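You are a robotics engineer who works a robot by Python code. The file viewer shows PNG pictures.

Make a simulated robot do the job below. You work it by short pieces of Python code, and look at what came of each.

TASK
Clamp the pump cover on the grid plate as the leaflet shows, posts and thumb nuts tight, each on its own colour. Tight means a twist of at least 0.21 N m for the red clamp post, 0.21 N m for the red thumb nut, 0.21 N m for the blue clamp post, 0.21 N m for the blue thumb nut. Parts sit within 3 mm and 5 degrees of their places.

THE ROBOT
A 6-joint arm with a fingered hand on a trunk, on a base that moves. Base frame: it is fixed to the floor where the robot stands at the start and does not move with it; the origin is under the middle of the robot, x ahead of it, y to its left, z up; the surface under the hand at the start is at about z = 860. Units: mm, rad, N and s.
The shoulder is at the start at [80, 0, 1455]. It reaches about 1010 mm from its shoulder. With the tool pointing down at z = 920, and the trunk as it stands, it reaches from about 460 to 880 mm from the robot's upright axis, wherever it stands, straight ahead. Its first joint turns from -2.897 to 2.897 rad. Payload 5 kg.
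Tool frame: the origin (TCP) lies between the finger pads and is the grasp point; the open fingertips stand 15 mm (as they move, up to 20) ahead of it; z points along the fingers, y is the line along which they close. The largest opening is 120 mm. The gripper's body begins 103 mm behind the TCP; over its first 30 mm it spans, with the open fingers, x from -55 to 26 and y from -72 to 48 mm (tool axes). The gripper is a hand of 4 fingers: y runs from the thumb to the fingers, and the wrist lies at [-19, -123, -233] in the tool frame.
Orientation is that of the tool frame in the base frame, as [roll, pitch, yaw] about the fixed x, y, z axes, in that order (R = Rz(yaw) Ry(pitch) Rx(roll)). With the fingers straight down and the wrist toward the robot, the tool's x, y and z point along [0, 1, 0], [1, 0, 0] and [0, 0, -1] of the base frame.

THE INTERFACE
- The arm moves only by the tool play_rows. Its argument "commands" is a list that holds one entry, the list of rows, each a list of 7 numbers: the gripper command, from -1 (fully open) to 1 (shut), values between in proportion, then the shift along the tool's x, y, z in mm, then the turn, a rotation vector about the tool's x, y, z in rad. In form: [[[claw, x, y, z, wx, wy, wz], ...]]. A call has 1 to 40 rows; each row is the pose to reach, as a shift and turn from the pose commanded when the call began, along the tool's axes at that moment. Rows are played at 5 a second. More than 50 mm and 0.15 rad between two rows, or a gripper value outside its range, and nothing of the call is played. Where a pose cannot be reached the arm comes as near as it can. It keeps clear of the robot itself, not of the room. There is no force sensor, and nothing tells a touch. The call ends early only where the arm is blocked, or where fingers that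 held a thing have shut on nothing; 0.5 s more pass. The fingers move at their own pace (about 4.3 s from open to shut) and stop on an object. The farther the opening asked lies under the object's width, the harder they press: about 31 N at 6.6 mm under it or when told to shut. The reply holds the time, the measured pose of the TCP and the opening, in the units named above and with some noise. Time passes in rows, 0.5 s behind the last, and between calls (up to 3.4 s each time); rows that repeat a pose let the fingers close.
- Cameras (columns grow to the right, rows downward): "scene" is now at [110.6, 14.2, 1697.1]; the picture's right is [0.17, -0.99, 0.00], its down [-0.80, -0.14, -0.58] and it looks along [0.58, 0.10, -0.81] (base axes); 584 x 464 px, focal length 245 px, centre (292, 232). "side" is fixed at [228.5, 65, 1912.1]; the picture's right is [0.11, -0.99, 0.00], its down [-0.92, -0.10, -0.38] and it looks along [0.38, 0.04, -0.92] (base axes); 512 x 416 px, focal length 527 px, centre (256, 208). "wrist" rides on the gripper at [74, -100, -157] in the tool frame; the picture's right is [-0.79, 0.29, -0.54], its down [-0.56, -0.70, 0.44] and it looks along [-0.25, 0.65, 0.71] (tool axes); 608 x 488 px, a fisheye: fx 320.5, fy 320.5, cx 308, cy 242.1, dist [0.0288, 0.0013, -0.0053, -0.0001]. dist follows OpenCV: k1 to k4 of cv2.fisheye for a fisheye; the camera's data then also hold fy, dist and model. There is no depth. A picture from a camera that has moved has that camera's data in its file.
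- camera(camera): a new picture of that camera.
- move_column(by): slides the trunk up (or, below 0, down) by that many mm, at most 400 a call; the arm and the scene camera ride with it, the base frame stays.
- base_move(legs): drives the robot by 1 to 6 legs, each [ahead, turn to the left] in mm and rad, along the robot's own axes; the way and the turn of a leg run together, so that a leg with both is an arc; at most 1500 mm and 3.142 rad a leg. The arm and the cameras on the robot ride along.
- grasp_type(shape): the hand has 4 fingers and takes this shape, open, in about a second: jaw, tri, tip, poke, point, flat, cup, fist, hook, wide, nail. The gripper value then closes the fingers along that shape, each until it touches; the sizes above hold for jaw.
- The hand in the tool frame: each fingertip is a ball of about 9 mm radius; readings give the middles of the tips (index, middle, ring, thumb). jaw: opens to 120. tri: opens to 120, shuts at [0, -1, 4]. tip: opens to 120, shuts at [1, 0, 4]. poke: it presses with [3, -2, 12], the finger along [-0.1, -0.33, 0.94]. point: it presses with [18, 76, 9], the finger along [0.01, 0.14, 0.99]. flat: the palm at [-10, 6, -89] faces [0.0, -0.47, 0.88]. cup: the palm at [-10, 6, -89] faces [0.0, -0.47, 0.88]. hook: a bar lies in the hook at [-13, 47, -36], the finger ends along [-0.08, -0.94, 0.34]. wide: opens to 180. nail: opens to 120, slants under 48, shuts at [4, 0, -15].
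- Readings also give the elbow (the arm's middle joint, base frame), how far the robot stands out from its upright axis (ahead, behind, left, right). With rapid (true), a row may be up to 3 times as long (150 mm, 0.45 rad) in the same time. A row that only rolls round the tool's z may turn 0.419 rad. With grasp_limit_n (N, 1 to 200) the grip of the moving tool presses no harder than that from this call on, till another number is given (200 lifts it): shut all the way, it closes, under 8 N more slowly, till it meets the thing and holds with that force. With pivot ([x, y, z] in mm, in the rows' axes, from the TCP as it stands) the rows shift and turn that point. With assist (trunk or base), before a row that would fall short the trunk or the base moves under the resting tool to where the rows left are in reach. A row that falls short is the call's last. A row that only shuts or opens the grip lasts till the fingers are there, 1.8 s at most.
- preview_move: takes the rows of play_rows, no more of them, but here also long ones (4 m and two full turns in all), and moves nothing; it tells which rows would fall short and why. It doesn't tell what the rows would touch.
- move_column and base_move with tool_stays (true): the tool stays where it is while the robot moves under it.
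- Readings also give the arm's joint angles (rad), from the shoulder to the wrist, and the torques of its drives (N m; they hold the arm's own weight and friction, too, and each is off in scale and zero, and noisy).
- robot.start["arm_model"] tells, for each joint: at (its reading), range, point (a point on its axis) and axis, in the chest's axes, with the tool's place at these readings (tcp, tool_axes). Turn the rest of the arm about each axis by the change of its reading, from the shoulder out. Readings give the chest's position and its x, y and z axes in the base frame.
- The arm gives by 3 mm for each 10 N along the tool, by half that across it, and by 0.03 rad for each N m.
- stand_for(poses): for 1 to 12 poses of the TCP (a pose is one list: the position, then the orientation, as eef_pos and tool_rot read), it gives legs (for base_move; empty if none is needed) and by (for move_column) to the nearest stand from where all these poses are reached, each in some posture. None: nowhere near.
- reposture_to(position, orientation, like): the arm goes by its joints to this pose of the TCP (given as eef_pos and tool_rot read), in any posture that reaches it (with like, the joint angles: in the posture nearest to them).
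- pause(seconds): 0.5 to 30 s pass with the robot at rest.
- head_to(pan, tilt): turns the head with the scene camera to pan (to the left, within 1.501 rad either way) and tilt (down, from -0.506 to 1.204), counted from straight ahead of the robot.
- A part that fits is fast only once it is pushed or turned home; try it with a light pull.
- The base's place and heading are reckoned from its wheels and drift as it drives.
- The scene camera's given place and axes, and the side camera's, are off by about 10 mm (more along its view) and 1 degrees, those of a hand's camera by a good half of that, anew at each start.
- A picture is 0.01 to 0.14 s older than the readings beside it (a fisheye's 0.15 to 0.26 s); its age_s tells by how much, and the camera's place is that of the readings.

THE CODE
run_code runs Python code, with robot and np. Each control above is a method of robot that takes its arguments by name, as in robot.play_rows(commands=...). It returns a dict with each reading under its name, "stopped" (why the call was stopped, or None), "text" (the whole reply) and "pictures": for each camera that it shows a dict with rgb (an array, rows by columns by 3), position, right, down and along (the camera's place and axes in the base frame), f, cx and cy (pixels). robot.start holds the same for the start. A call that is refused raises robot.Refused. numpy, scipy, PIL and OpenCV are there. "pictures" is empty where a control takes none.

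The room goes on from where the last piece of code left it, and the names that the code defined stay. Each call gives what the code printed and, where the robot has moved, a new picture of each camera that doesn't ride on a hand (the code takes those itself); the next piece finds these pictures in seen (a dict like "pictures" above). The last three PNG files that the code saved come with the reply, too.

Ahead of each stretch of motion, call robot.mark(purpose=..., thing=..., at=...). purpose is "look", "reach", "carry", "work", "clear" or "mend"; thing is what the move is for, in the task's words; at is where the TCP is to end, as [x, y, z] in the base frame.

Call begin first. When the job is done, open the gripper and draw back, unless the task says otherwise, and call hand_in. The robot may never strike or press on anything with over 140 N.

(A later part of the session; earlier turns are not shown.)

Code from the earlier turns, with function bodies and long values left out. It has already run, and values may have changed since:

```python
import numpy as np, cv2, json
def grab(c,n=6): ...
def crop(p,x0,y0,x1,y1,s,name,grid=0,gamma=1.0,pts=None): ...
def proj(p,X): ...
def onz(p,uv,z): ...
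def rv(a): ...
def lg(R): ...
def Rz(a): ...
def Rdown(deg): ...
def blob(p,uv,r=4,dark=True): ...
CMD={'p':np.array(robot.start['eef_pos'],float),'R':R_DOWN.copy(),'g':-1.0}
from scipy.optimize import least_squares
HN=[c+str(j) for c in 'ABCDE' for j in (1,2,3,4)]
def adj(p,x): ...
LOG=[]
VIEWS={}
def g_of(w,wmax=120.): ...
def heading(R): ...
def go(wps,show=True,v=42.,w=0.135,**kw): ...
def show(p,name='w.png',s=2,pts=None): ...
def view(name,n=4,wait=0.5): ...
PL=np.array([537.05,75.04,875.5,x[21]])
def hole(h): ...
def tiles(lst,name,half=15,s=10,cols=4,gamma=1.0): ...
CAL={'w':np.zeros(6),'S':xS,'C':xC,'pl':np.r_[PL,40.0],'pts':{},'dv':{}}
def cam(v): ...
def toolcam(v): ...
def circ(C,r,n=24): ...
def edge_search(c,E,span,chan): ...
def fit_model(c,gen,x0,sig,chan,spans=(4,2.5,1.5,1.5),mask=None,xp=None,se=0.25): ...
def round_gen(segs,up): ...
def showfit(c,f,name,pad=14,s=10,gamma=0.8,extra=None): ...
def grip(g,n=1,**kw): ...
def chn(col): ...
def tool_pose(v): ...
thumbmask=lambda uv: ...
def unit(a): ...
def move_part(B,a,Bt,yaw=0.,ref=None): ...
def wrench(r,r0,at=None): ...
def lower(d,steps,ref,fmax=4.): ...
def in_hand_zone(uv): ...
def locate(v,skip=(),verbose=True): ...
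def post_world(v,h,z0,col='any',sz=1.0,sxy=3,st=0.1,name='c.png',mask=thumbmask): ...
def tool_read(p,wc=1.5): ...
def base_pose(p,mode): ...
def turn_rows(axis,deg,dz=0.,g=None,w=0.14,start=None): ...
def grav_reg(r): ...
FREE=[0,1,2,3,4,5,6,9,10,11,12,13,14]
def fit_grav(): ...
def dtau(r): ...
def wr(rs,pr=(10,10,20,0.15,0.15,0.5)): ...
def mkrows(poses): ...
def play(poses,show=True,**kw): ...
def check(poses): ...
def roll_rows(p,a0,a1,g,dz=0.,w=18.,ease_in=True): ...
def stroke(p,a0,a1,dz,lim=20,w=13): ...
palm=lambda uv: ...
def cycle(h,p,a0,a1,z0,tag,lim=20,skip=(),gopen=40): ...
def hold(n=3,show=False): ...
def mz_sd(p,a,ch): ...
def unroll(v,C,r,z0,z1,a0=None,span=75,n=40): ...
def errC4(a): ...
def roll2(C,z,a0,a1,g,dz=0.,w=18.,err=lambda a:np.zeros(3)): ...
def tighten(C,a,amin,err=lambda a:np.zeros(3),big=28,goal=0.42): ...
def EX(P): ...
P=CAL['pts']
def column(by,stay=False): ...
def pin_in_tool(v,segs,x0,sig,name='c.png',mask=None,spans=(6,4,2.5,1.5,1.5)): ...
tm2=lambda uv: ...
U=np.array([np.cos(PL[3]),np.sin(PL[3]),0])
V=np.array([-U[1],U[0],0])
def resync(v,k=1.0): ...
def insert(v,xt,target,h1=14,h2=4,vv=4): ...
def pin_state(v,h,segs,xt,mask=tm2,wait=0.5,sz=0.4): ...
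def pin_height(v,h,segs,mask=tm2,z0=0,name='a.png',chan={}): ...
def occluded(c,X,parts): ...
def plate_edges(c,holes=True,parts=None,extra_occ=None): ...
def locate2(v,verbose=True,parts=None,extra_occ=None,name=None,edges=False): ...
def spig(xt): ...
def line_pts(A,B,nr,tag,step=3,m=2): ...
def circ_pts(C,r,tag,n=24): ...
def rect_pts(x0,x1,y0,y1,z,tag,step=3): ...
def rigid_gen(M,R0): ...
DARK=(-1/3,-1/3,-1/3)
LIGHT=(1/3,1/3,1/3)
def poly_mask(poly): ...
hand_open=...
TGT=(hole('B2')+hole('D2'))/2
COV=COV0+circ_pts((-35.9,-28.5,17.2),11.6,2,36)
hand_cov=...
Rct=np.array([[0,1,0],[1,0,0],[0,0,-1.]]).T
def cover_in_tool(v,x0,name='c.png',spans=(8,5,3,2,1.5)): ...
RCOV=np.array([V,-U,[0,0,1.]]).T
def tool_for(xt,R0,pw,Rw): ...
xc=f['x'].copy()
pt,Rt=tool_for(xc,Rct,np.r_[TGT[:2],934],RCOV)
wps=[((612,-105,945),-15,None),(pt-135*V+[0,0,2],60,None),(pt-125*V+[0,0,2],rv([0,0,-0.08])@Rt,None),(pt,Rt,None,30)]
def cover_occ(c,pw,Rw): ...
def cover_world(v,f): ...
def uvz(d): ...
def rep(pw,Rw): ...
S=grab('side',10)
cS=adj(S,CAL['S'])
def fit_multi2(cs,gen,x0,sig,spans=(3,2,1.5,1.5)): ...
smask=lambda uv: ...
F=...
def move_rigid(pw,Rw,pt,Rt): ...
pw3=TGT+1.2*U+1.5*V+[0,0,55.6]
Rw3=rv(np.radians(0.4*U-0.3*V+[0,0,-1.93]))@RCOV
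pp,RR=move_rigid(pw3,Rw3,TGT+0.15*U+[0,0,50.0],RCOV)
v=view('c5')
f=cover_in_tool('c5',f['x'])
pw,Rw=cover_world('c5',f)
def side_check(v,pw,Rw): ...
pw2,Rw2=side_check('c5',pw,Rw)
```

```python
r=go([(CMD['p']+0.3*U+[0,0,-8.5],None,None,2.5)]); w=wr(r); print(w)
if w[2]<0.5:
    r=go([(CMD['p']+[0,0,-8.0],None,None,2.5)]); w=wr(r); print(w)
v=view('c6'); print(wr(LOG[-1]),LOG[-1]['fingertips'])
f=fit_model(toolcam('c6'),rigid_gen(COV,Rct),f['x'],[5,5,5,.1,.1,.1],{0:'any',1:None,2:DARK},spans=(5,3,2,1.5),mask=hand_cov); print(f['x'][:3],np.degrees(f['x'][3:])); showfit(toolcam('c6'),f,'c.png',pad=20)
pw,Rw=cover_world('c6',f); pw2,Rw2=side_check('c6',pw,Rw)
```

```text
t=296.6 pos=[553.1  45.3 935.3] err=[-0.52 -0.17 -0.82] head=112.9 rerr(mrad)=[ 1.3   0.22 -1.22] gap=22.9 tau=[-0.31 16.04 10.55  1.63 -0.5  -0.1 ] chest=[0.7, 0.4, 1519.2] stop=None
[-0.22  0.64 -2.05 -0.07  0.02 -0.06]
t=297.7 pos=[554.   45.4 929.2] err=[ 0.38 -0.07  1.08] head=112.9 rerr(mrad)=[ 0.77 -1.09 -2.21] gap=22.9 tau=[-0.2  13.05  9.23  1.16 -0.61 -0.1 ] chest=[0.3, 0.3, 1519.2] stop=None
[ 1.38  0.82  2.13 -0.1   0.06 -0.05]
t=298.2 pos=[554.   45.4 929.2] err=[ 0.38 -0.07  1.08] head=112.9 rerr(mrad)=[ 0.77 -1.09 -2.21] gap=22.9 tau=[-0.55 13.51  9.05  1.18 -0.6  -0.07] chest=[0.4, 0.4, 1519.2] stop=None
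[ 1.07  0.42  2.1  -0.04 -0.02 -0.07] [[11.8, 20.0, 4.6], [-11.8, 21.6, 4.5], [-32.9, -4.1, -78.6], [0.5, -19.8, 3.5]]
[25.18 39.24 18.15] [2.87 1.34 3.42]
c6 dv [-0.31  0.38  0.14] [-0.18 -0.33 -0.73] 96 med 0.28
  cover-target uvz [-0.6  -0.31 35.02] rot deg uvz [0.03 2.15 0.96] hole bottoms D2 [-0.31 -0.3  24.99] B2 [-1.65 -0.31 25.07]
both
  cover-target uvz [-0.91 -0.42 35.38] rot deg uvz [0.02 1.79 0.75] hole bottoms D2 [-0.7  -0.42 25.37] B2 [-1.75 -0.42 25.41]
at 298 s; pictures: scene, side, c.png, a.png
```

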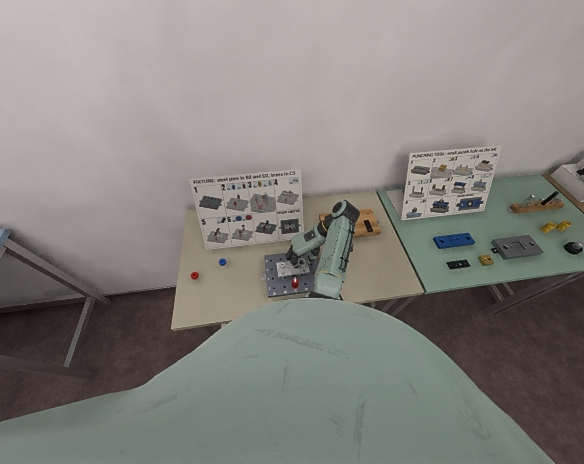

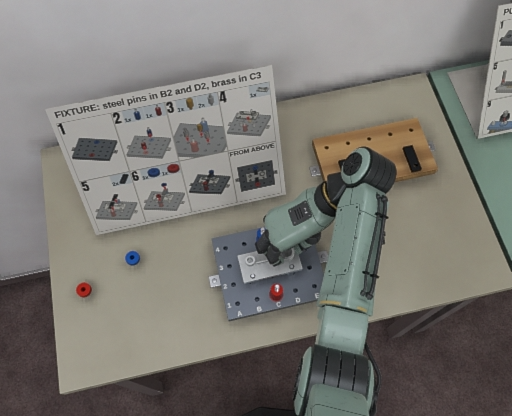

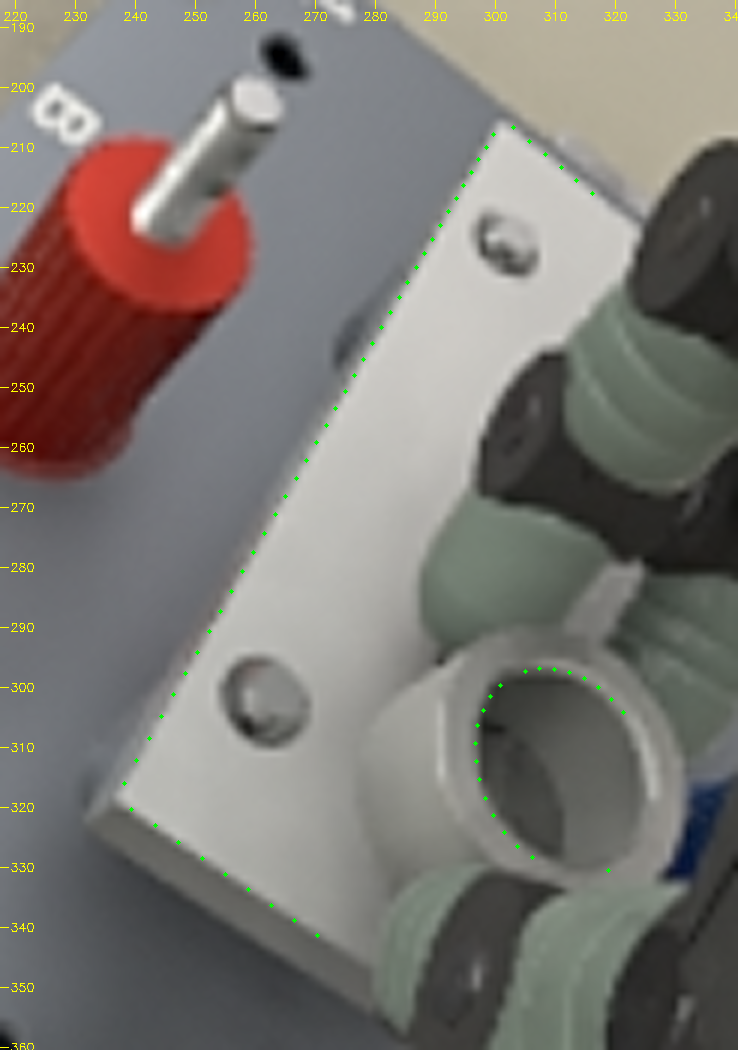

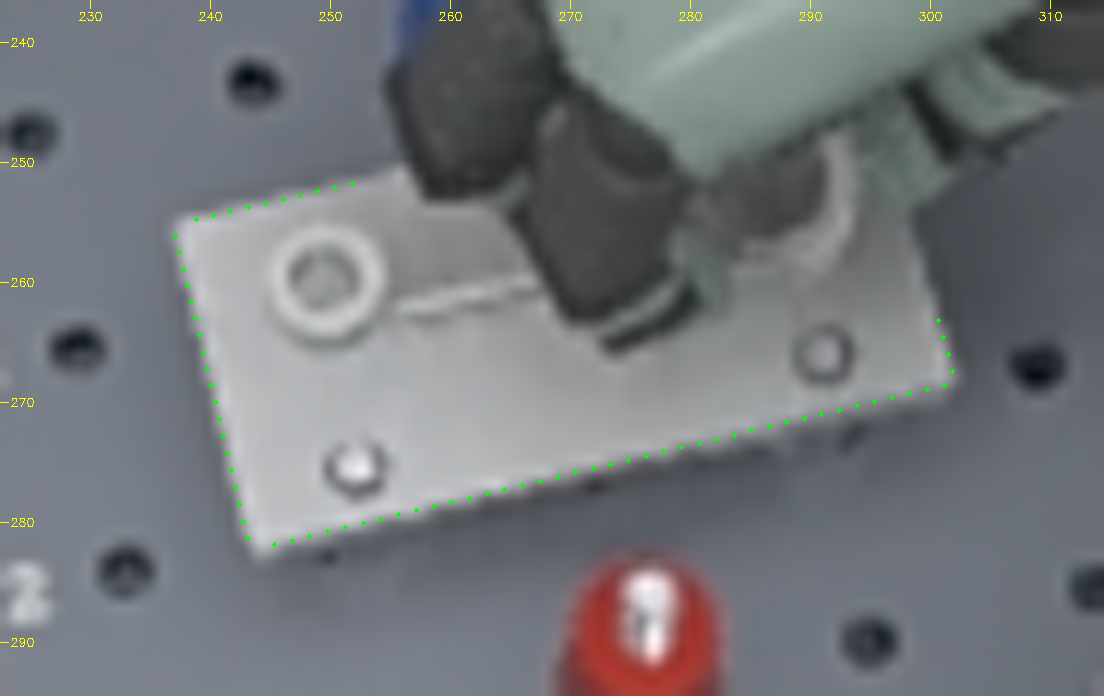

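```python
robot.mark(purpose='clear',thing='pump cover',at=[float(x) for x in CMD['p']+[0,0,40]])
pn=CMD['p']+[0,0,2.5]; r=play([(pn,CMD['R'],1.0),(pn,CMD['R'],g_of(44))]); print(wr(r))
r=go([(pn+[0,0,14],None,None,8),(pn+[0,0,28]-8*V,103,None,12)]); FREE.append(len(LOG)-1); print(wr(r))
v=view('c7'); c=cam('c7'); locate2('c7',extra_occ=cover_occ(c,TGT+[0,0,35.5],RCOV))
S=grab('side',8); cS=adj(S,CAL['S'])
COV2=COV+circ_pts((37.8,-30,11.3),5,2,20)
F=fit_multi2([(cam('c7'),hand_open,0.3,{0:'any',1:None,2:DARK}),(cS,lambda uv:(uv[:,1]>262)|(uv[:,0]<252),0.15,{0:LIGHT,1:None,2:None})],rigid_gen(COV,RCOV),np.r_[TGT+[0,0,35.5],0,0,0],[3,3,3,.05,.05,.05]); rep(F[0]['x'][:3],rv(F[0]['x'][3:])@RCOV); showfit(cS,F[1],'a.png',s=12); showfit(cam('c7'),F[0],'c.png',pad=30)
```

```text
t=300.0 pos=[552.1  44.9 930.1] err=[-1.52 -0.57 -0.52] head=112.8 rerr(mrad)=[ 1.69 -0.7  -3.22] gap=44.5 tau=[-0.63 15.31 10.02  1.44 -0.42 -0.06] chest=[0.5, 0.3, 1519.2] stop=None
[-0.2   0.28 -0.34  0.01 -0.02 -0.04]
t=301.4 pos=[554.9  39.2 957.3] err=[-1.26  1.31 -1.32] head=103.0 rerr(mrad)=[-1.03  1.82 -0.3 ] gap=44.5 tau=[-0.12 14.03 10.25  1.59 -0.05 -0.06] chest=[0.9, 0.4, 1519.2] stop=None
[ 0.11  0.4  -0.21 -0.14  0.05  0.04]
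t=301.9 pos=[554.5  39.2 957.3] err=[-1.66  1.31 -1.32] head=102.9 rerr(mrad)=[-1.03  1.82 -1.3 ] gap=44.5 tau=[-0.51 14.27  9.97  1.48 -0.09 -0.12] chest=[0.6, 0.4, 1519.2] stop=None
c7 dv [-1.19  0.58 -0.6 ] [-0.09 -0.26 -0.32] 96 med 0.25
  cover-target uvz [-0.7  -0.27 34.95] rot deg uvz [-0.26  0.31  0.13] hole bottoms D2 [-0.67 -0.31 25.13] B2 [-0.85 -0.32 24.77]
at 302 s; pictures: scene, side, a.png, c.png
```

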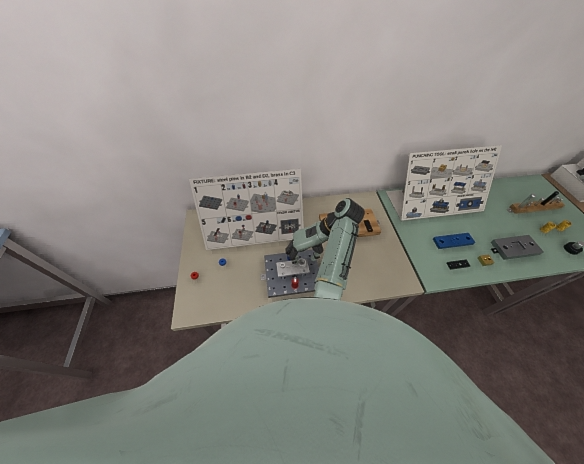

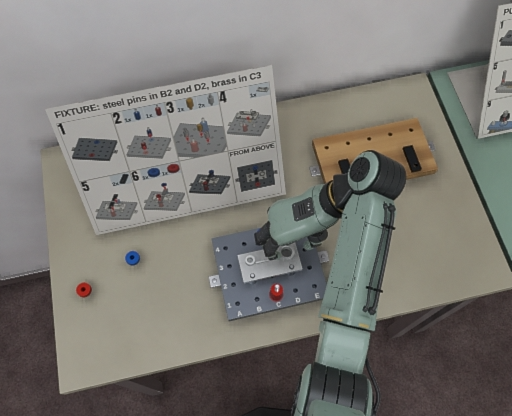

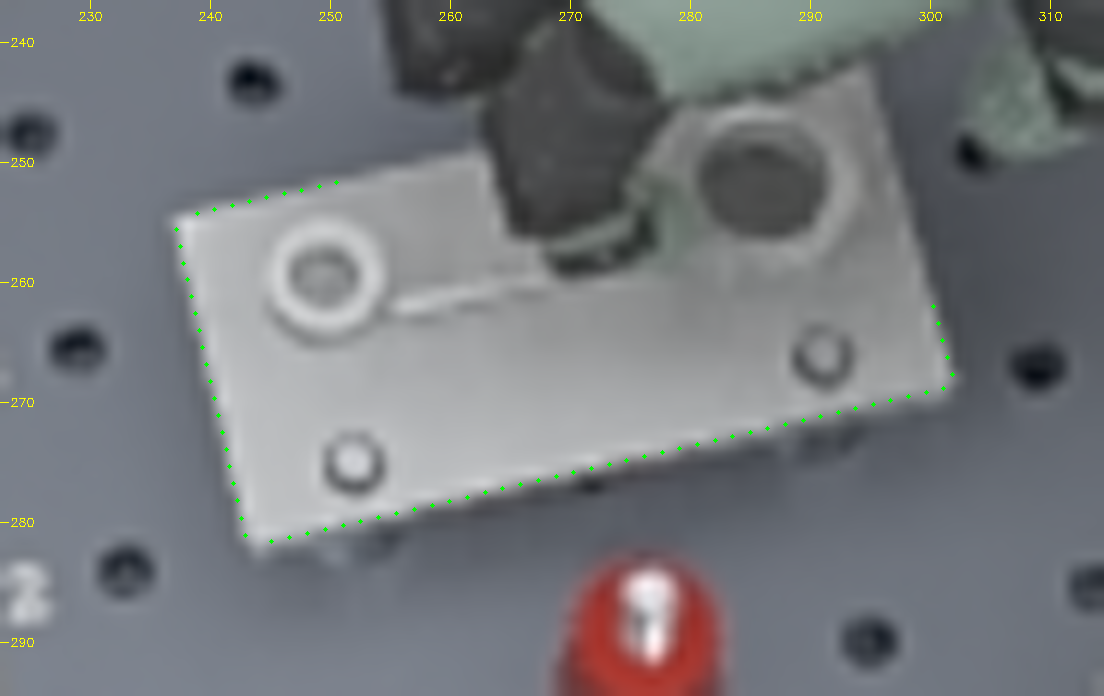

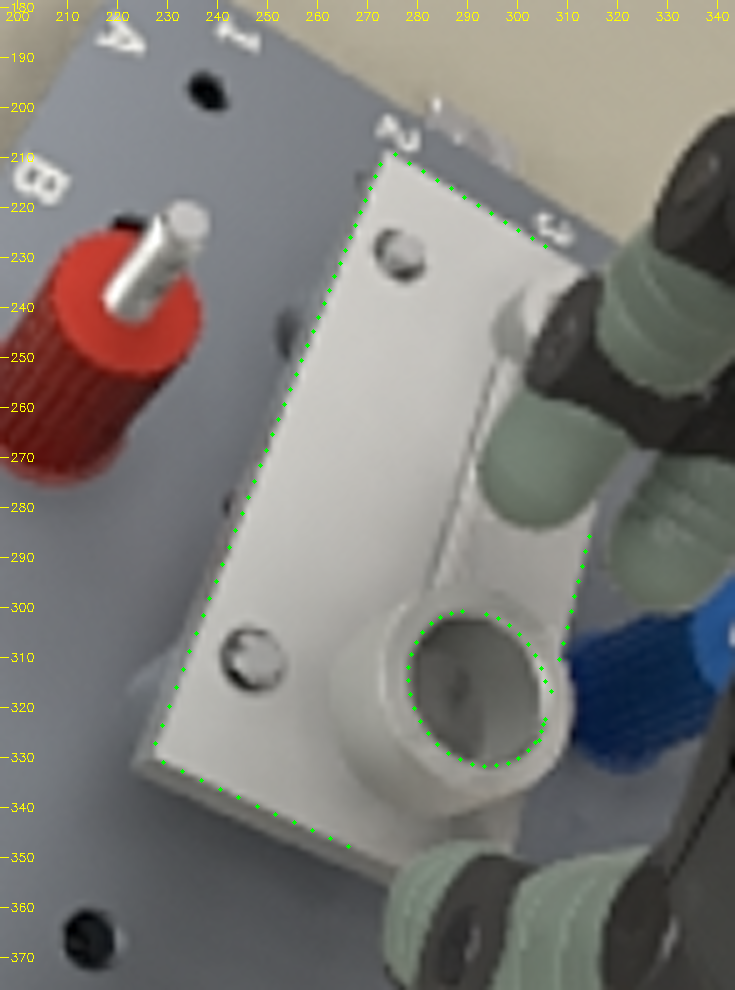

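```python
tiles([(VIEWS['s2'],(85,32),[]),(VIEWS['s2'],(180,62),[]),(VIEWS['s2'],(280,92),[]),(VIEWS['b6'],(105,410),[])],'a.png',half=46,s=7,cols=2,gamma=0.7)
crop(VIEWS['c2'],10,60,230,300,5,'b.png',20,0.5)
c=cam('c2')
for nm_,q in (('s1',[(41,204),(127,245),(115.5,274),(23,232.5)]),('s2',[(147,77),(206,106),(197,119.5),(134.5,89.5)])):
    Q=np.array([onz(c,uv,893.3) for uv in q]); print(nm_,Q,np.linalg.norm(Q[0]-Q[1]),np.linalg.norm(Q[1]-Q[2]))
```

```text
s1 [[793.92 -71.9  893.3 ]
 [736.   -91.14 893.3 ]
 [728.89 -72.93 893.3 ]
 [787.21 -51.9  893.3 ]] 61.032064779688895 19.551529867371123
s2 [[ 840.84 -213.73  893.3 ]
 [ 783.41 -232.53  893.3 ]
 [ 776.57 -211.82  893.3 ]
 [ 833.78 -192.55  893.3 ]] 60.42559241863916 21.807117319178655
at 302 s; pictures: a.png, b.png
```

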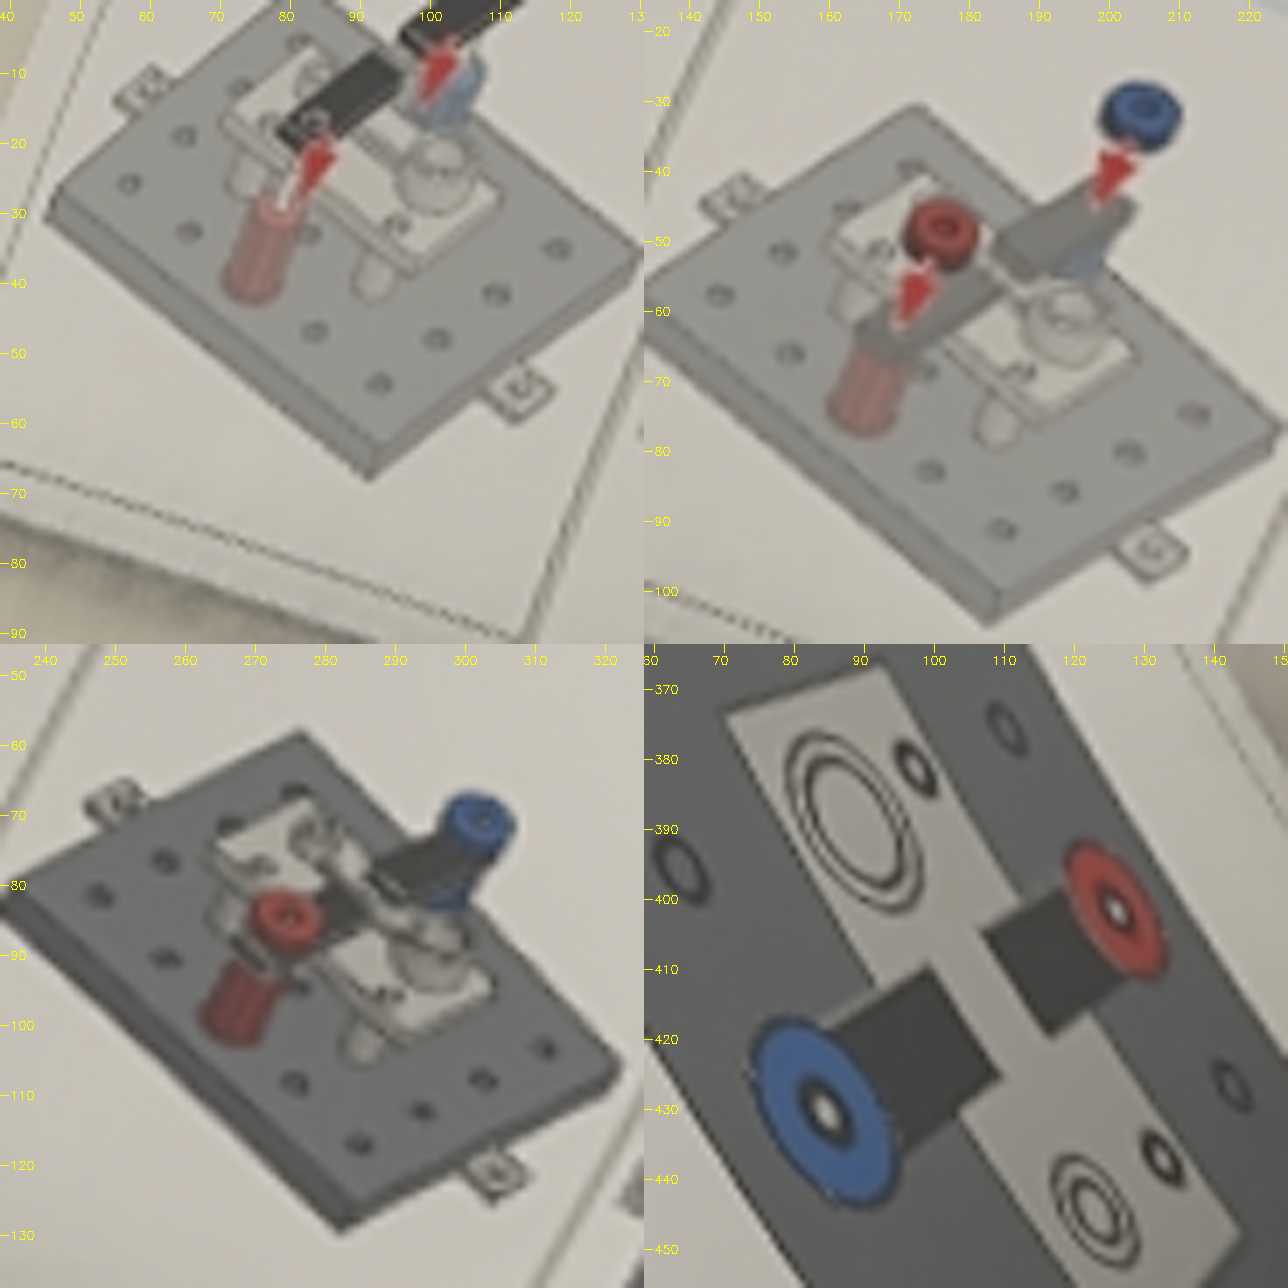

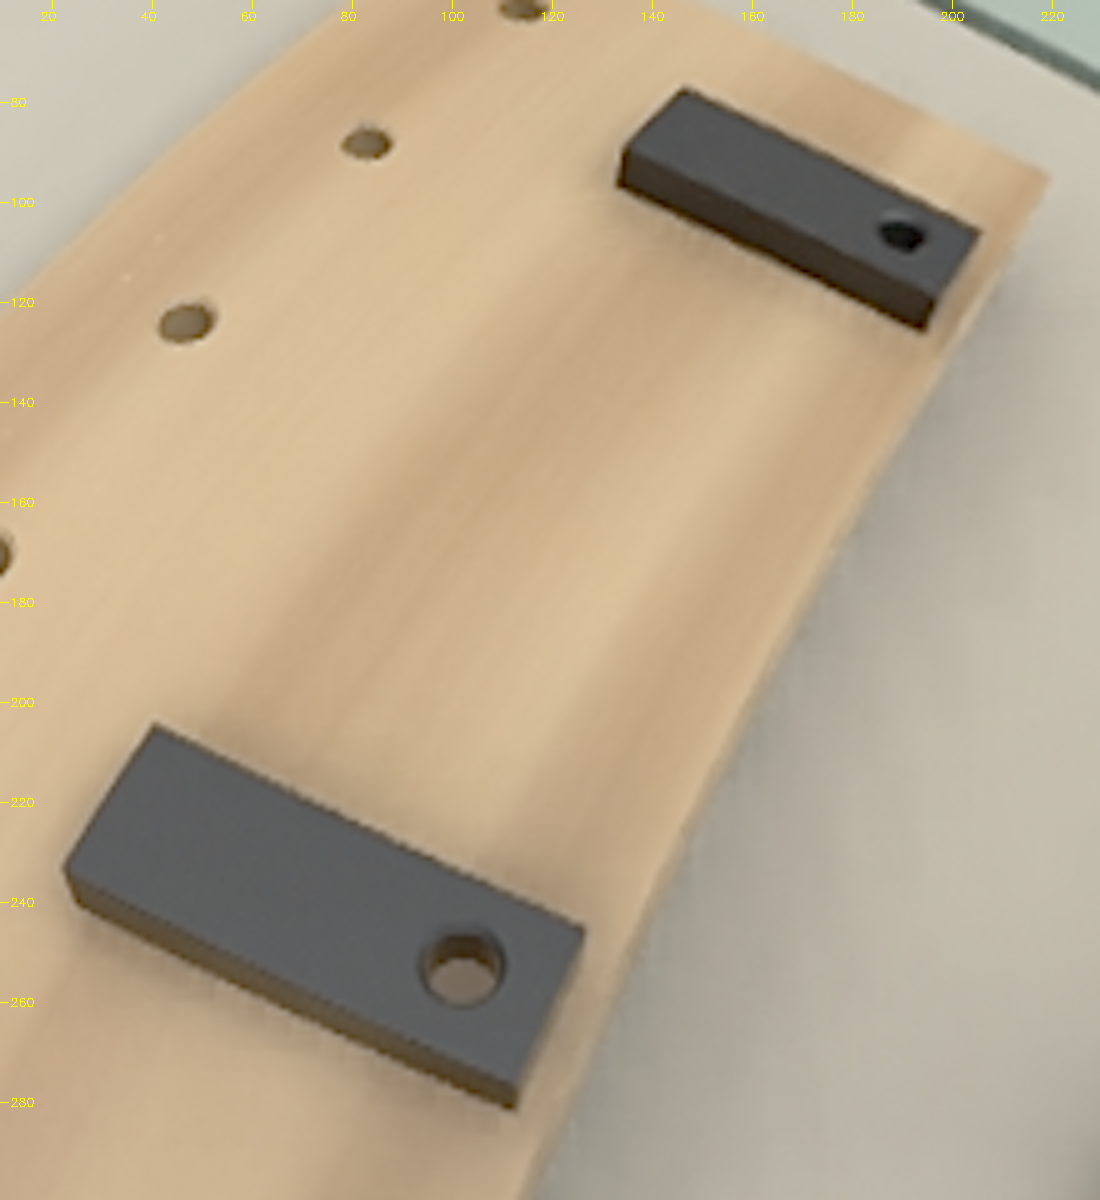

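```python
SL,SW,SH,SX=60.5,22.,10.,11.
def strap_model(cp):
    # origin: hole centre on the top face; x toward the toe
    x0,x1,w=-SX,SL-SX,SW/2; E=[]
    for A,B,n in (((x0,w),(x1,w),(0,1,0)),((x0,-w),(x1,-w),(0,-1,0)),((x0,-w),(x0,w),(-1,0,0)),((x1,-w),(x1,w),(1,0,0))):
        n=np.array(n,float); facing=(cp-np.r_[A,0])@n>0
        E+=line_pts(np.r_[A,-SH if facing else 0],np.r_[B,-SH if facing else 0],n,0,1.5,1)
        if (cp-np.r_[A,0])@n>35: E+=line_pts(np.r_[A,0],np.r_[B,0],n,3,1.5,1)
    for X in (x0,x1):
        for Y in (-w,w):
            a=(cp[0]-X)*np.sign(X)>0; b=(cp[1]-Y)*np.sign(Y)>0
            if a!=b: E+=line_pts((X,Y,-SH),(X,Y,0),unit([np.sign(X),np.sign(Y),0]),0,2,2)
    return E+circ_pts((0,0,-0.5),5.2,1,20)
SCH={0:DARK,1:None,3:None}
RS0=np.array([U,V,[0,0,1.]]).T
nohand=lambda uv:np.array([not in_hand_zone(q) and 3<q[0]<604 and 3<q[1]<484 for q in uv])
STR={}
for nm_,k,vs in (('s1','sh1',('v2','v3','b1','b2','c2','v8')),('s2','sh2',('b1','b2','c2','c1','v8'))):
    F=fit_multi2([(cam(v),nohand,0.5,SCH) for v in vs],rigid_gen(strap_model,RS0),np.r_[P[k][:2],893.3,0,0,0],[3,3,3,1e-4,1e-4,.05]); x=F[0]['x']; STR[nm_]=x; print(nm_,x[:3],np.degrees(x[5]),[(f['med'].round(2).item(),f['mean'].round(2).item()) for f in F],P[k])
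xs=STR['s1']; hs=np.degrees(PL[3]+xs[5]); G=xs[:3]+Rz(np.radians(hs))@[13,0,0]+Rdown(hs-90)@[0,0.7,0]
robot.mark(purpose='reach',thing='clamp strap',at=[float(G[0]),float(G[1]),897])
resync('c7',0.6)
r=go([(CMD['p']-70*V+[0,0,10],85,g_of(38)),(np.r_[G[:2]-[15,0],945],hs-88,None),(np.r_[G[:2],914],hs-90,None,22)])
v=view('k1'); FREE.append(len(LOG)-1); c=cam('k1')
f=fit_model(c,rigid_gen(strap_model,RS0),xs,[4,4,0.3,1e-4,1e-4,.05],SCH,mask=hand_open); print(f['x'][:3]-xs[:3],np.degrees(f['x'][5]-xs[5]),f['med']); showfit(c,f,'c.png',pad=30); show(v)
```

```text
s1 [742.84 -77.02 894.02] 0.13151727329919527 [(0.26, 0.16), (0.22, 0.2), (0.22, 0.2), (0.17, 0.06), (0.27, 0.1), (0.51, 0.3)] [742.41 -77.11 894.17]
s2 [ 791.1  -219.21  893.36] 0.08550928195668184 [(0.26, 0.26), (0.29, 0.24), (0.34, 0.22), (0.33, 0.24), (0.3, 0.24)] [ 790.04 -218.62  894.17]
resync [-1.33  0.61 -0.58]
t=307.6 pos=[756.4 -74.6 913.1] err=[ 1.02 -1.07 -0.9 ] head=-71.1 rerr(mrad)=[2.44 4.   4.19] gap=38.0 tau=[-0.71 19.56 11.1  -0.75  0.44 -0.1 ] chest=[0.3, 0.4, 1519.2] stop=None
t=308.1 pos=[756.2 -74.7 912.9] err=[ 0.82 -1.17 -1.1 ] head=-71.1 rerr(mrad)=[2.44 4.   4.19] gap=38.0 tau=[-0.59 19.48 11.16 -0.73  0.53 -0.07] chest=[0.5, 0.4, 1519.2] stop=None
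[ 0.04  0.32 -0.92] -0.4776064757477187 0.2104155865414245
at 308 s; pictures: scene, side, c.png, w.png
```

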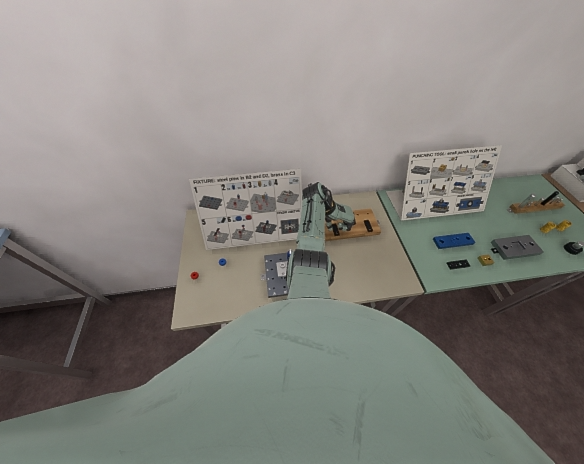

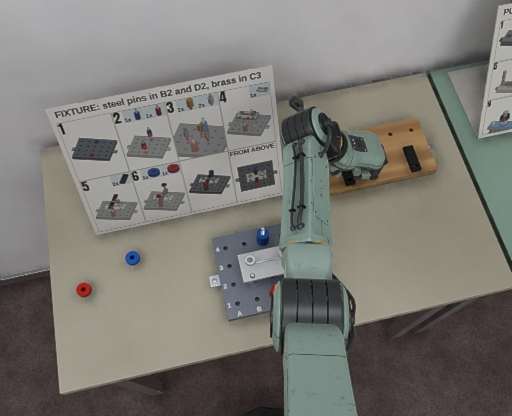

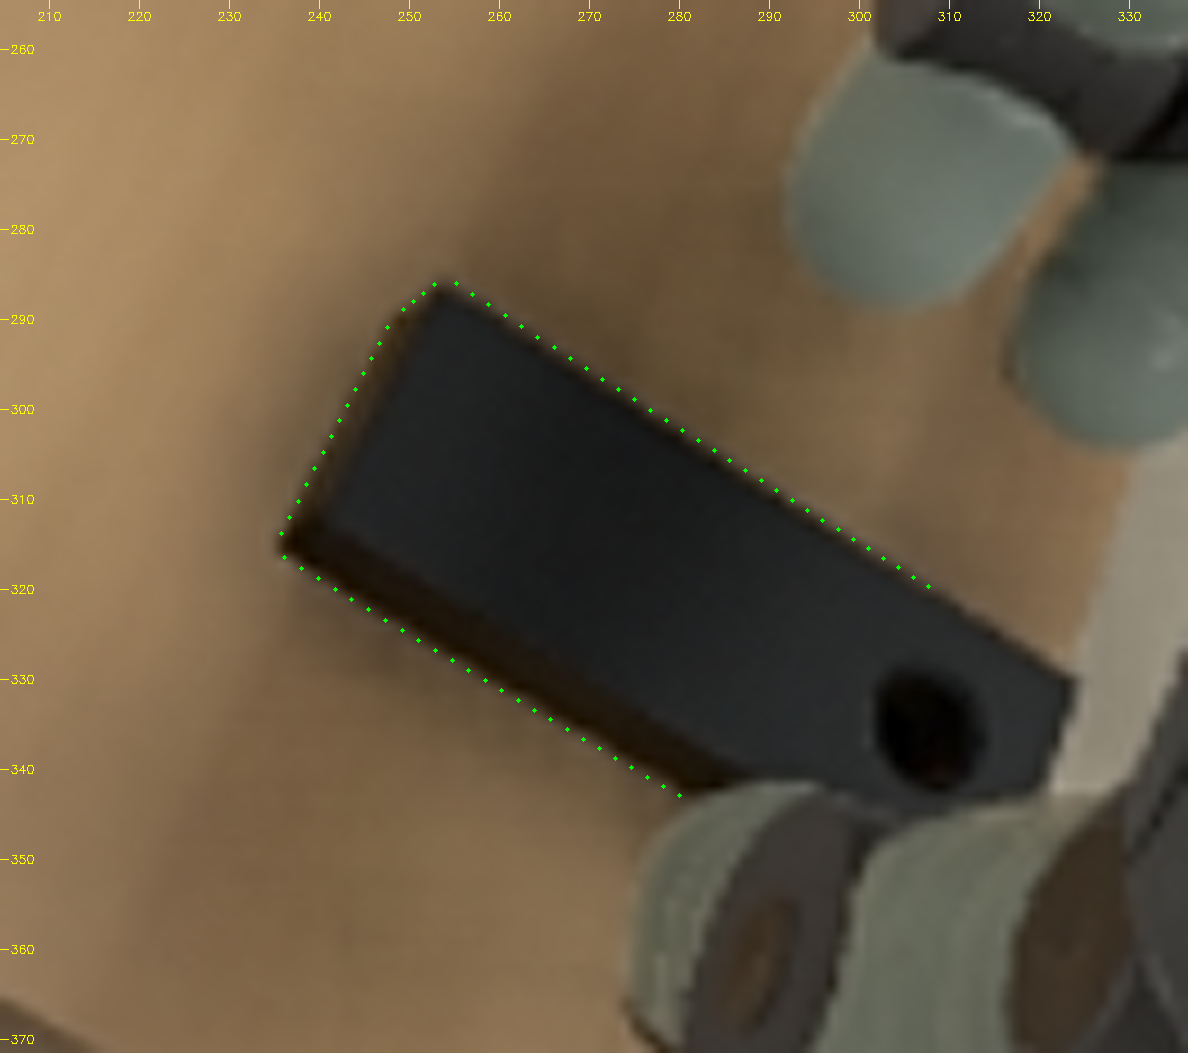

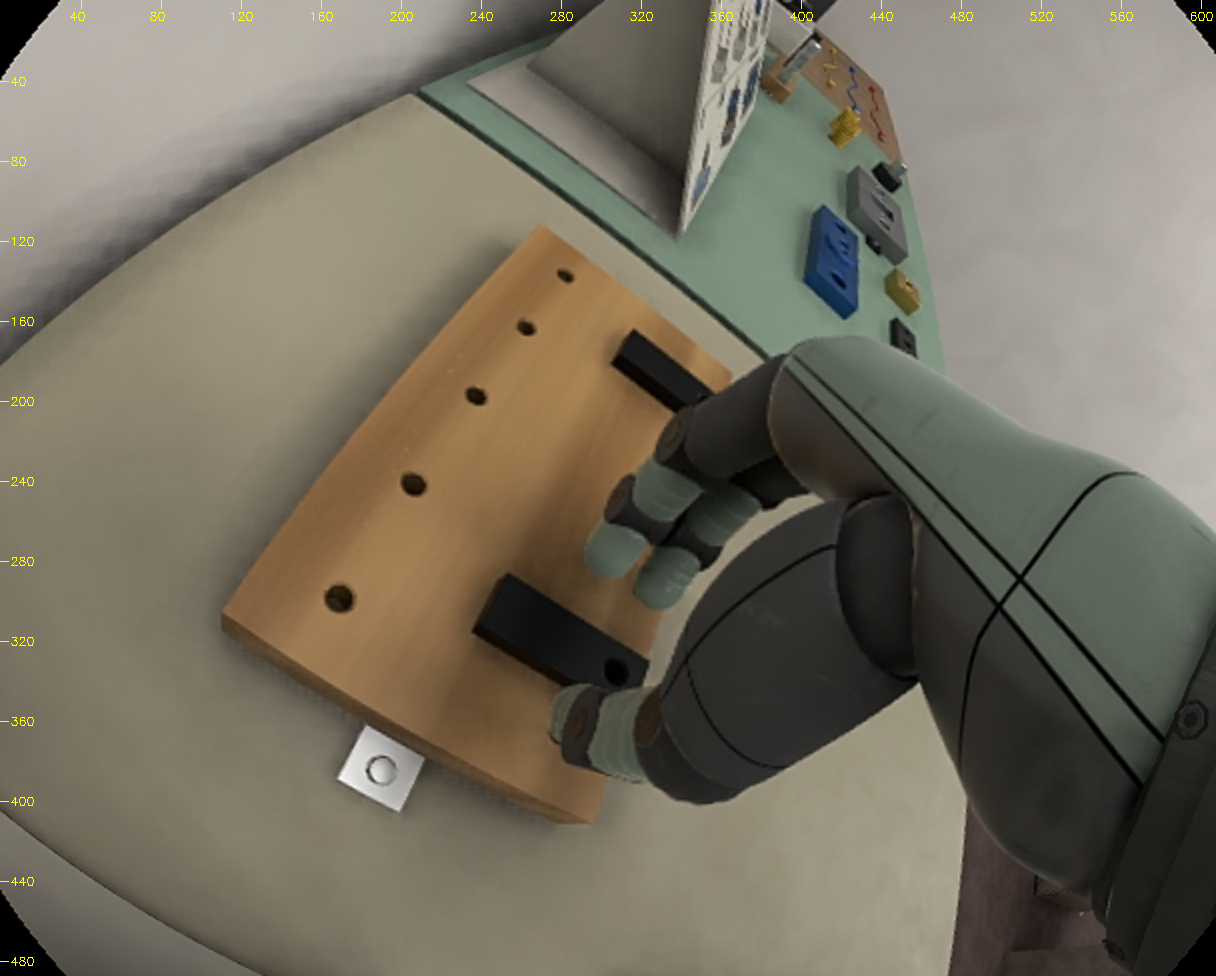

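```python
SL,SW,SX=60.1,21.7,10.9; fit_grav()
tp,tR=tool_pose('k1'); print(tp-CMD['p'])
r=go([(np.r_[G[:2]-(tp-CMD['p'])[:2],897.3],None,g_of(32),7)]); print(wr(r),r['fingertips'])
r=grip(1.0,grasp_limit_n=9); print(wr(r),r['fingertips'])
C4=hole('C4'); robot.mark(purpose='carry',thing='clamp strap',at=[float(x) for x in C4-13*U+[0,0,55]])
r=go([(CMD['p']+[0,0,20],None,None,6)]); print(wr(r),r['fingertips'])
v=view('k2')
RST=np.array([[1,0,0],[0,-1,0],[0,0,-1.]]).T
hand_str=poly_mask([(279,328),(292,319),(330,320),(340,312),(322,312),(312,300),(300,303),(286,300),(283,285),(300,240),(340,195),(390,160),(608,160),(608,488),(540,460),(455,350),(400,390),(350,405),(276,375)])
def strap_in_tool(v,x0,sig=(4,4,0.7,.08,.08,.08),chan=SCH,name='c.png'):
    c=toolcam(v); f=fit_model(c,rigid_gen(strap_model,RST),x0,sig,chan,spans=(6,4,2.5,1.5,1.5),mask=hand_str)
    print(v,'strap in tool',f['x'][:3],np.degrees(f['x'][3:]),'sd',f['sd'][:3],np.degrees(f['sd'][3:]),f['med'].round(2),f['n'])
    R=rv(f['x'][3:])@RST; X=np.array([e[0] for e in circ_pts((0,0,-0.8),4.7,1,14)+rect_pts(-SX,SL-SX,-SW/2,SW/2,0,0,5)])
    if name: showfit(c,f,name,pad=20,gamma=0.55,extra=proj(c,f['x'][:3]+X@R.T))
    return f
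f=strap_in_tool('k2',[-13,-0.7,4,0,0,0])
```

```text
grav rms [0.31 0.46 0.19 0.06 0.07 0.03] 66
[ 0.78 -0.74 -0.3 ]
t=309.3 pos=[756.7 -75.2 898.9] err=[ 2.11 -2.41  1.6 ] head=-71.1 rerr(mrad)=[-0.71  0.82  4.19] gap=31.1 tau=[-0.68 16.9   9.04  0.03  0.28 -0.23] chest=[-1.1, -0.1, 1518.1] stop=None
[ 0.48 -0.3   4.4  -0.15 -0.07 -0.12] [[11.1, 23.9, 4.0], [-10.8, 24.9, 4.6], [-32.8, -8.3, -66.3], [0.0, -24.0, 3.2]]
t=310.8 pos=[754.3 -73.  898.6] err=[-0.29 -0.21  1.3 ] head=-71.3 rerr(mrad)=[1.19 1.46 0.19] gap=15.1 tau=[-0.03 16.69  8.48 -0.18  0.09 -0.24] chest=[-1.0, 0.1, 1518.1] stop=None
[ 0.71  0.73  4.93 -0.1  -0.09 -0.09] [[11.9, 15.9, 4.4], [-11.5, 16.1, 4.1], [-33.2, -7.8, -71.6], [-0.5, -20.0, 4.3]]
t=312.1 pos=[754.  -74.3 915.5] err=[-0.59 -1.51 -1.8 ] head=-71.2 rerr(mrad)=[1.49 3.67 3.19] gap=14.2 tau=[-0.68 20.28 11.05 -0.77  0.64 -0.03] chest=[-0.0, 0.2, 1517.9] stop=None
[-0.62  0.11  0.05  0.   -0.04  0.01] [[11.9, 15.9, 4.4], [-10.7, 16.2, 5.1], [-32.8, -5.6, -76.7], [-0.5, -20.0, 4.3]]
t=312.6 pos=[754.2 -74.2 915.5] err=[-0.39 -1.41 -1.8 ] head=-71.2 rerr(mrad)=[1.49 3.67 3.19] gap=14.2 tau=[-0.82 20.16 10.98 -0.76  0.57 -0.03] chest=[0.1, 0.2, 1517.9] stop=None
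k2 strap in tool [-11.47  -2.58   4.16] [ 4.36 -2.47  2.1 ] sd [0.19 0.32 0.66] [1.87 1.09 0.69] 0.09 44
at 313 s; pictures: scene, side, c.png
```

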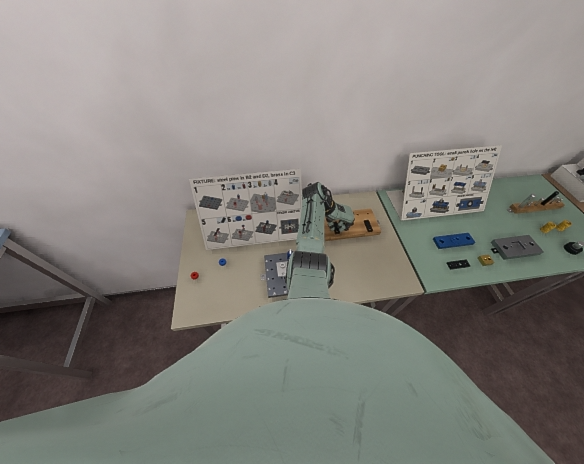

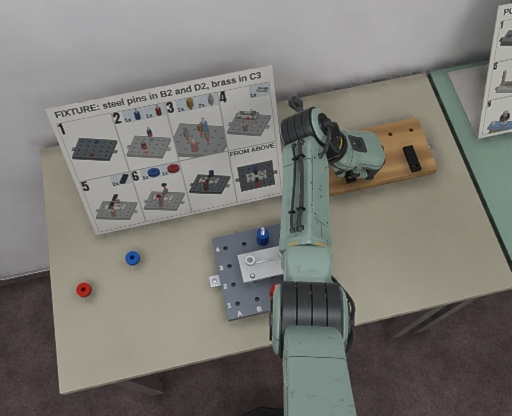

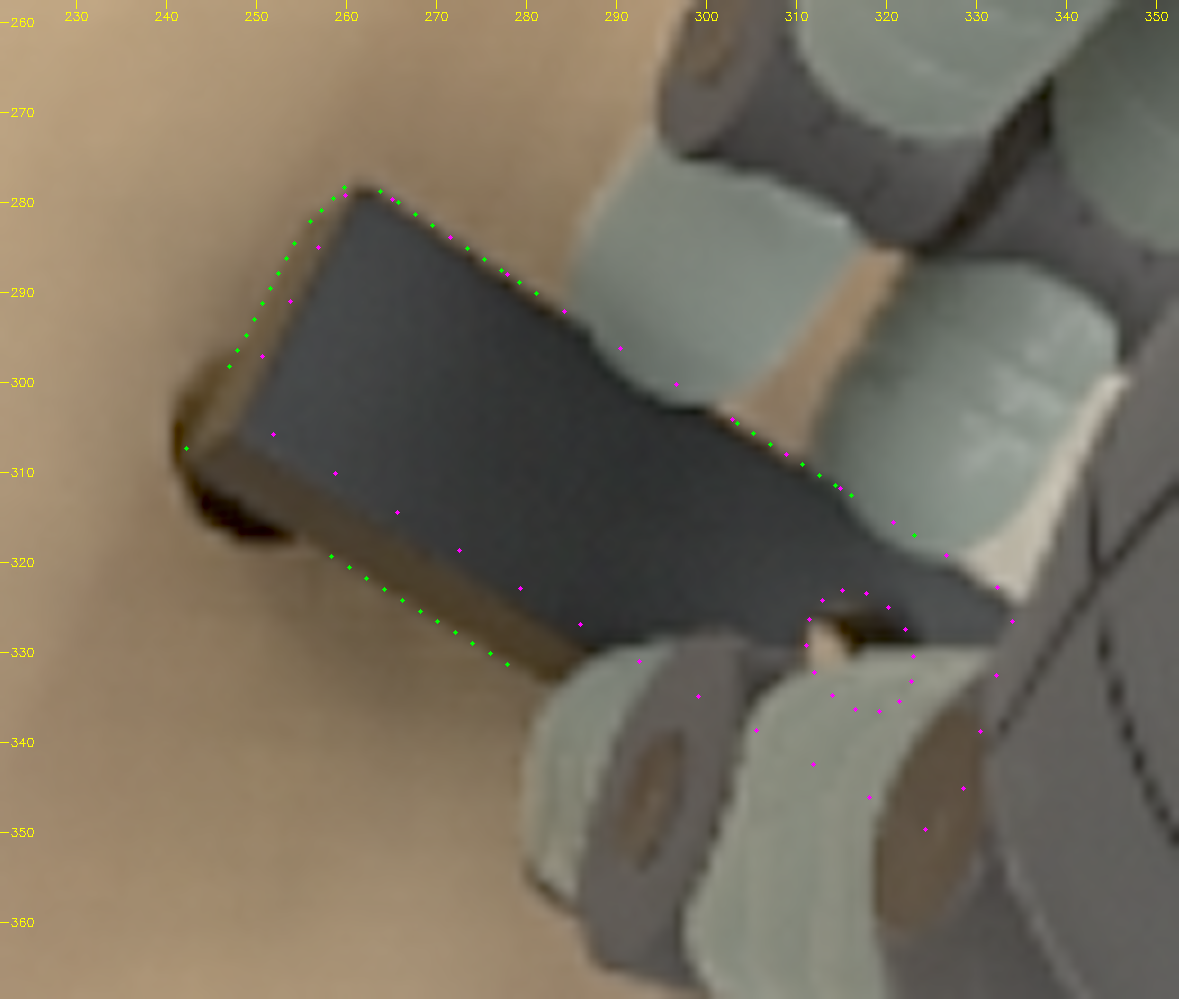

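```python
import inspect
c=toolcam('k2')
crop(c,220,250,400,390,7,'a.png',10,0.55)
show(c,'w.png')
```

```text
at 313 s; pictures: a.png, w.png
```

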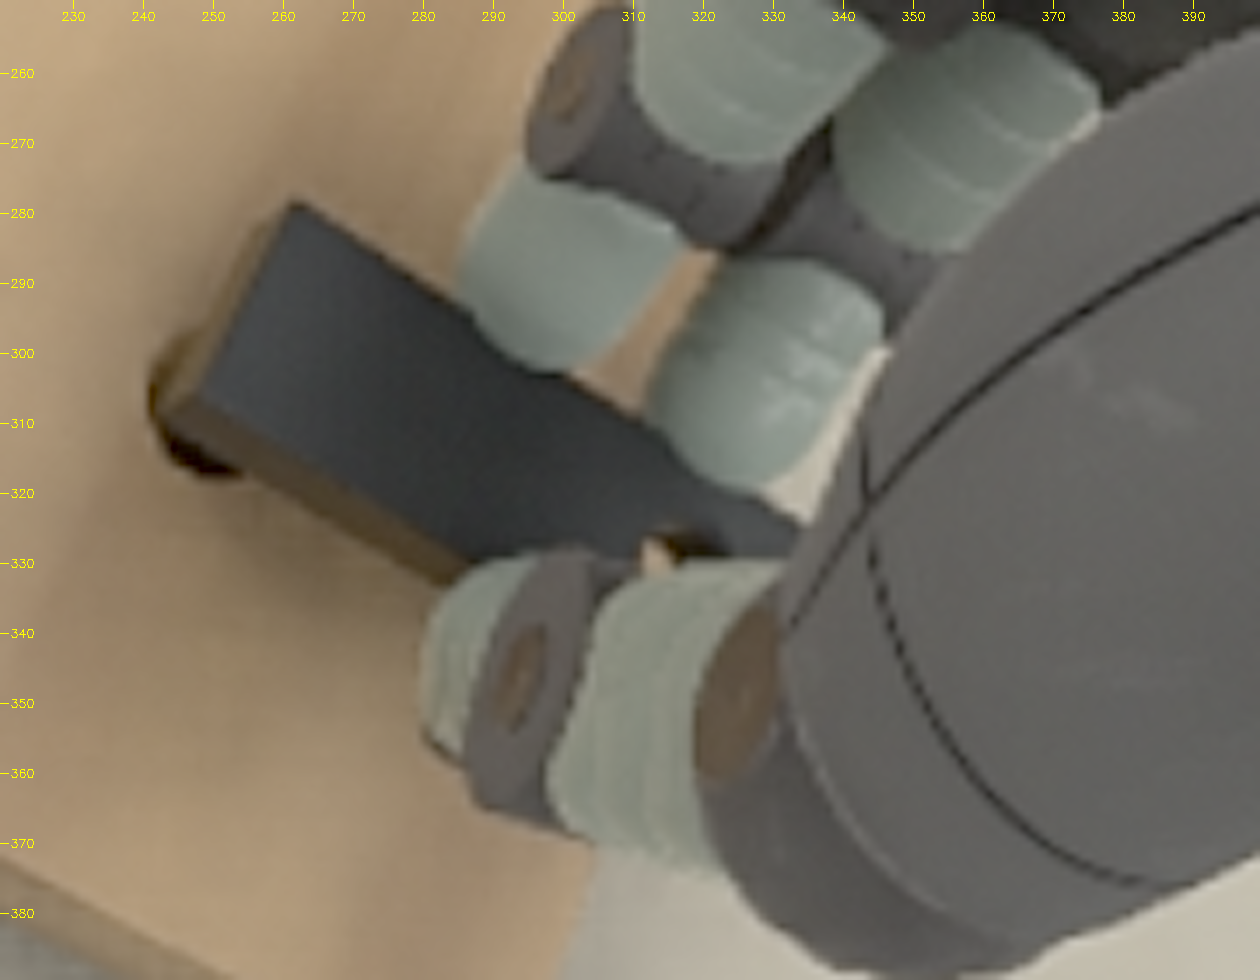

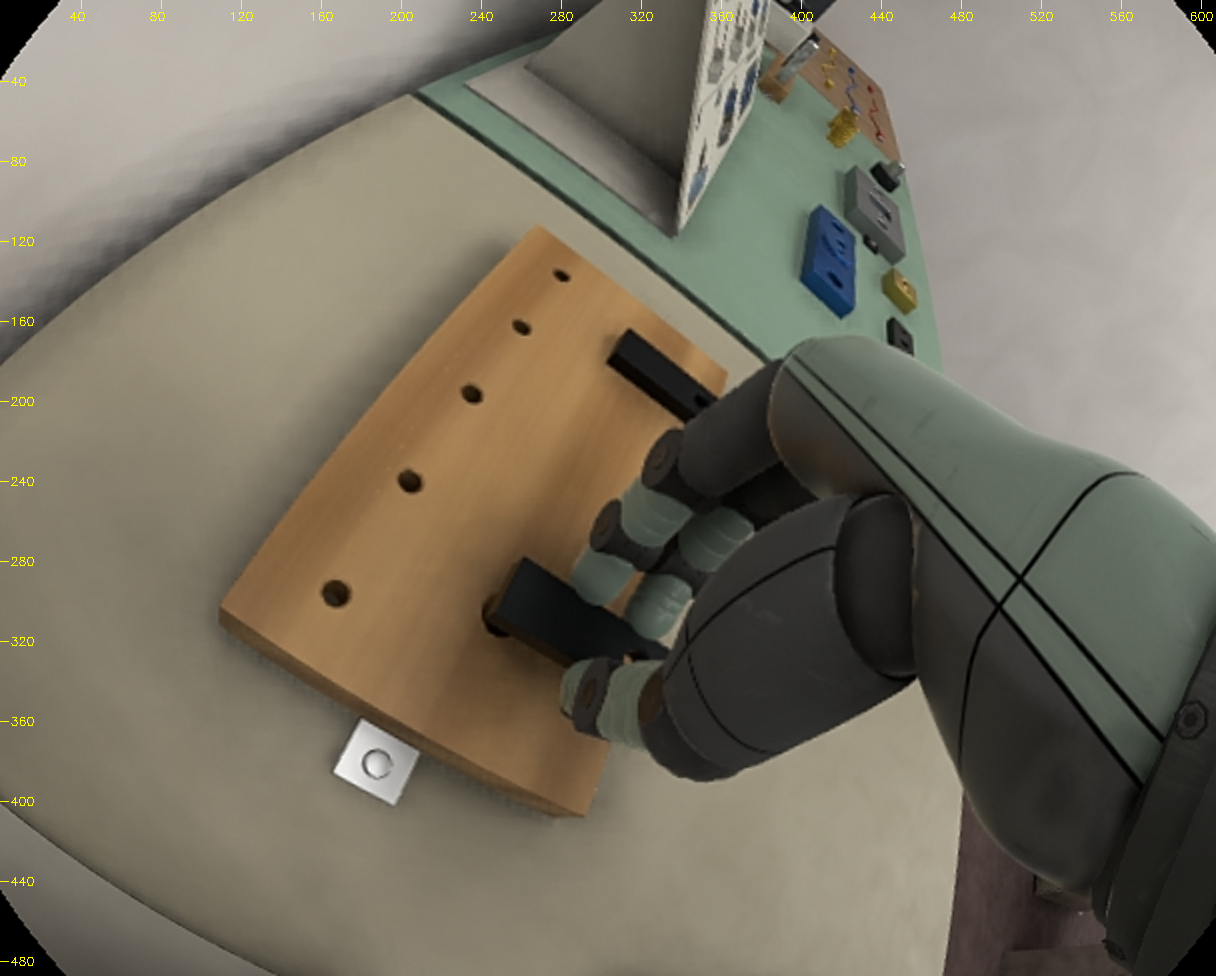

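```python
c=toolcam('k2'); print(SX,SL,SW,SH)
x1=SL-SX; w=SW/2
# strap axes: y_strap = -y_tool  (so +w is thumb side = near)
pts=[((x1,-w,0),(261.5,278.3)),((x1,w,0),(248,306.5)),((x1,w,-SH),(242.3,309.6))]
lines=[(((0,w,0),(x1,w,0)),(286.5,330.3)),(((0,w,-SH),(x1,w,-SH)),(282.5,333.6)),(((0,-w,0),(x1,-w,0)),(285,293)),(((-10,-w,0),(0,-w,0)),(333,324.3))]
def res(x):
    R=rv(x[3:])@RST; o=[]
    for X,uv in pts: o+=list(proj(c,(x[:3]+R@np.array(X))[None])[0]-uv)
    for (A,B),uv in lines:
        s=np.linspace(0,1,200)[:,None]; Q=proj(c,x[:3]+(np.array(A)*(1-s)+np.array(B)*s)@R.T); d=np.linalg.norm(Q-uv,axis=1); j=min(d.argmin(),198); t=Q[j+1]-Q[j]; t/=np.linalg.norm(t); o.append((Q[j]-uv)@np.array([t[1],-t[0]]))
    return np.r_[np.array(o)/0.4,(x[2]-4)/2]
s=least_squares(res,f['x']); print(s.x[:3],np.degrees(s.x[3:]),s.fun.round(2))
f2=strap_in_tool('k2',s.x,(2,2,1.0,.08,.05,.05),{0:(-1/3,-1/3,-1/3),1:None,3:'any'})
print(LOG[-1]['fingertips'])
```

```text
10.9 60.1 21.7 10.0
[-12.8   -1.49   8.02] [-3.5   0.64  0.09] [ 1.57 -0.33 -0.47 -0.3  -0.88  0.41 -0.55  1.6   0.35 -1.25  2.01]
k2 strap in tool [-12.21  -1.55   7.31] [-3.76 -0.43  0.52] sd [0.11 0.27 0.48] [0.39 0.33 0.2 ] 0.15 70
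[[11.9, 15.9, 4.4], [-10.7, 16.2, 5.1], [-32.8, -5.6, -76.7], [-0.5, -20.0, 4.3]]
at 313 s; pictures: c.png
```

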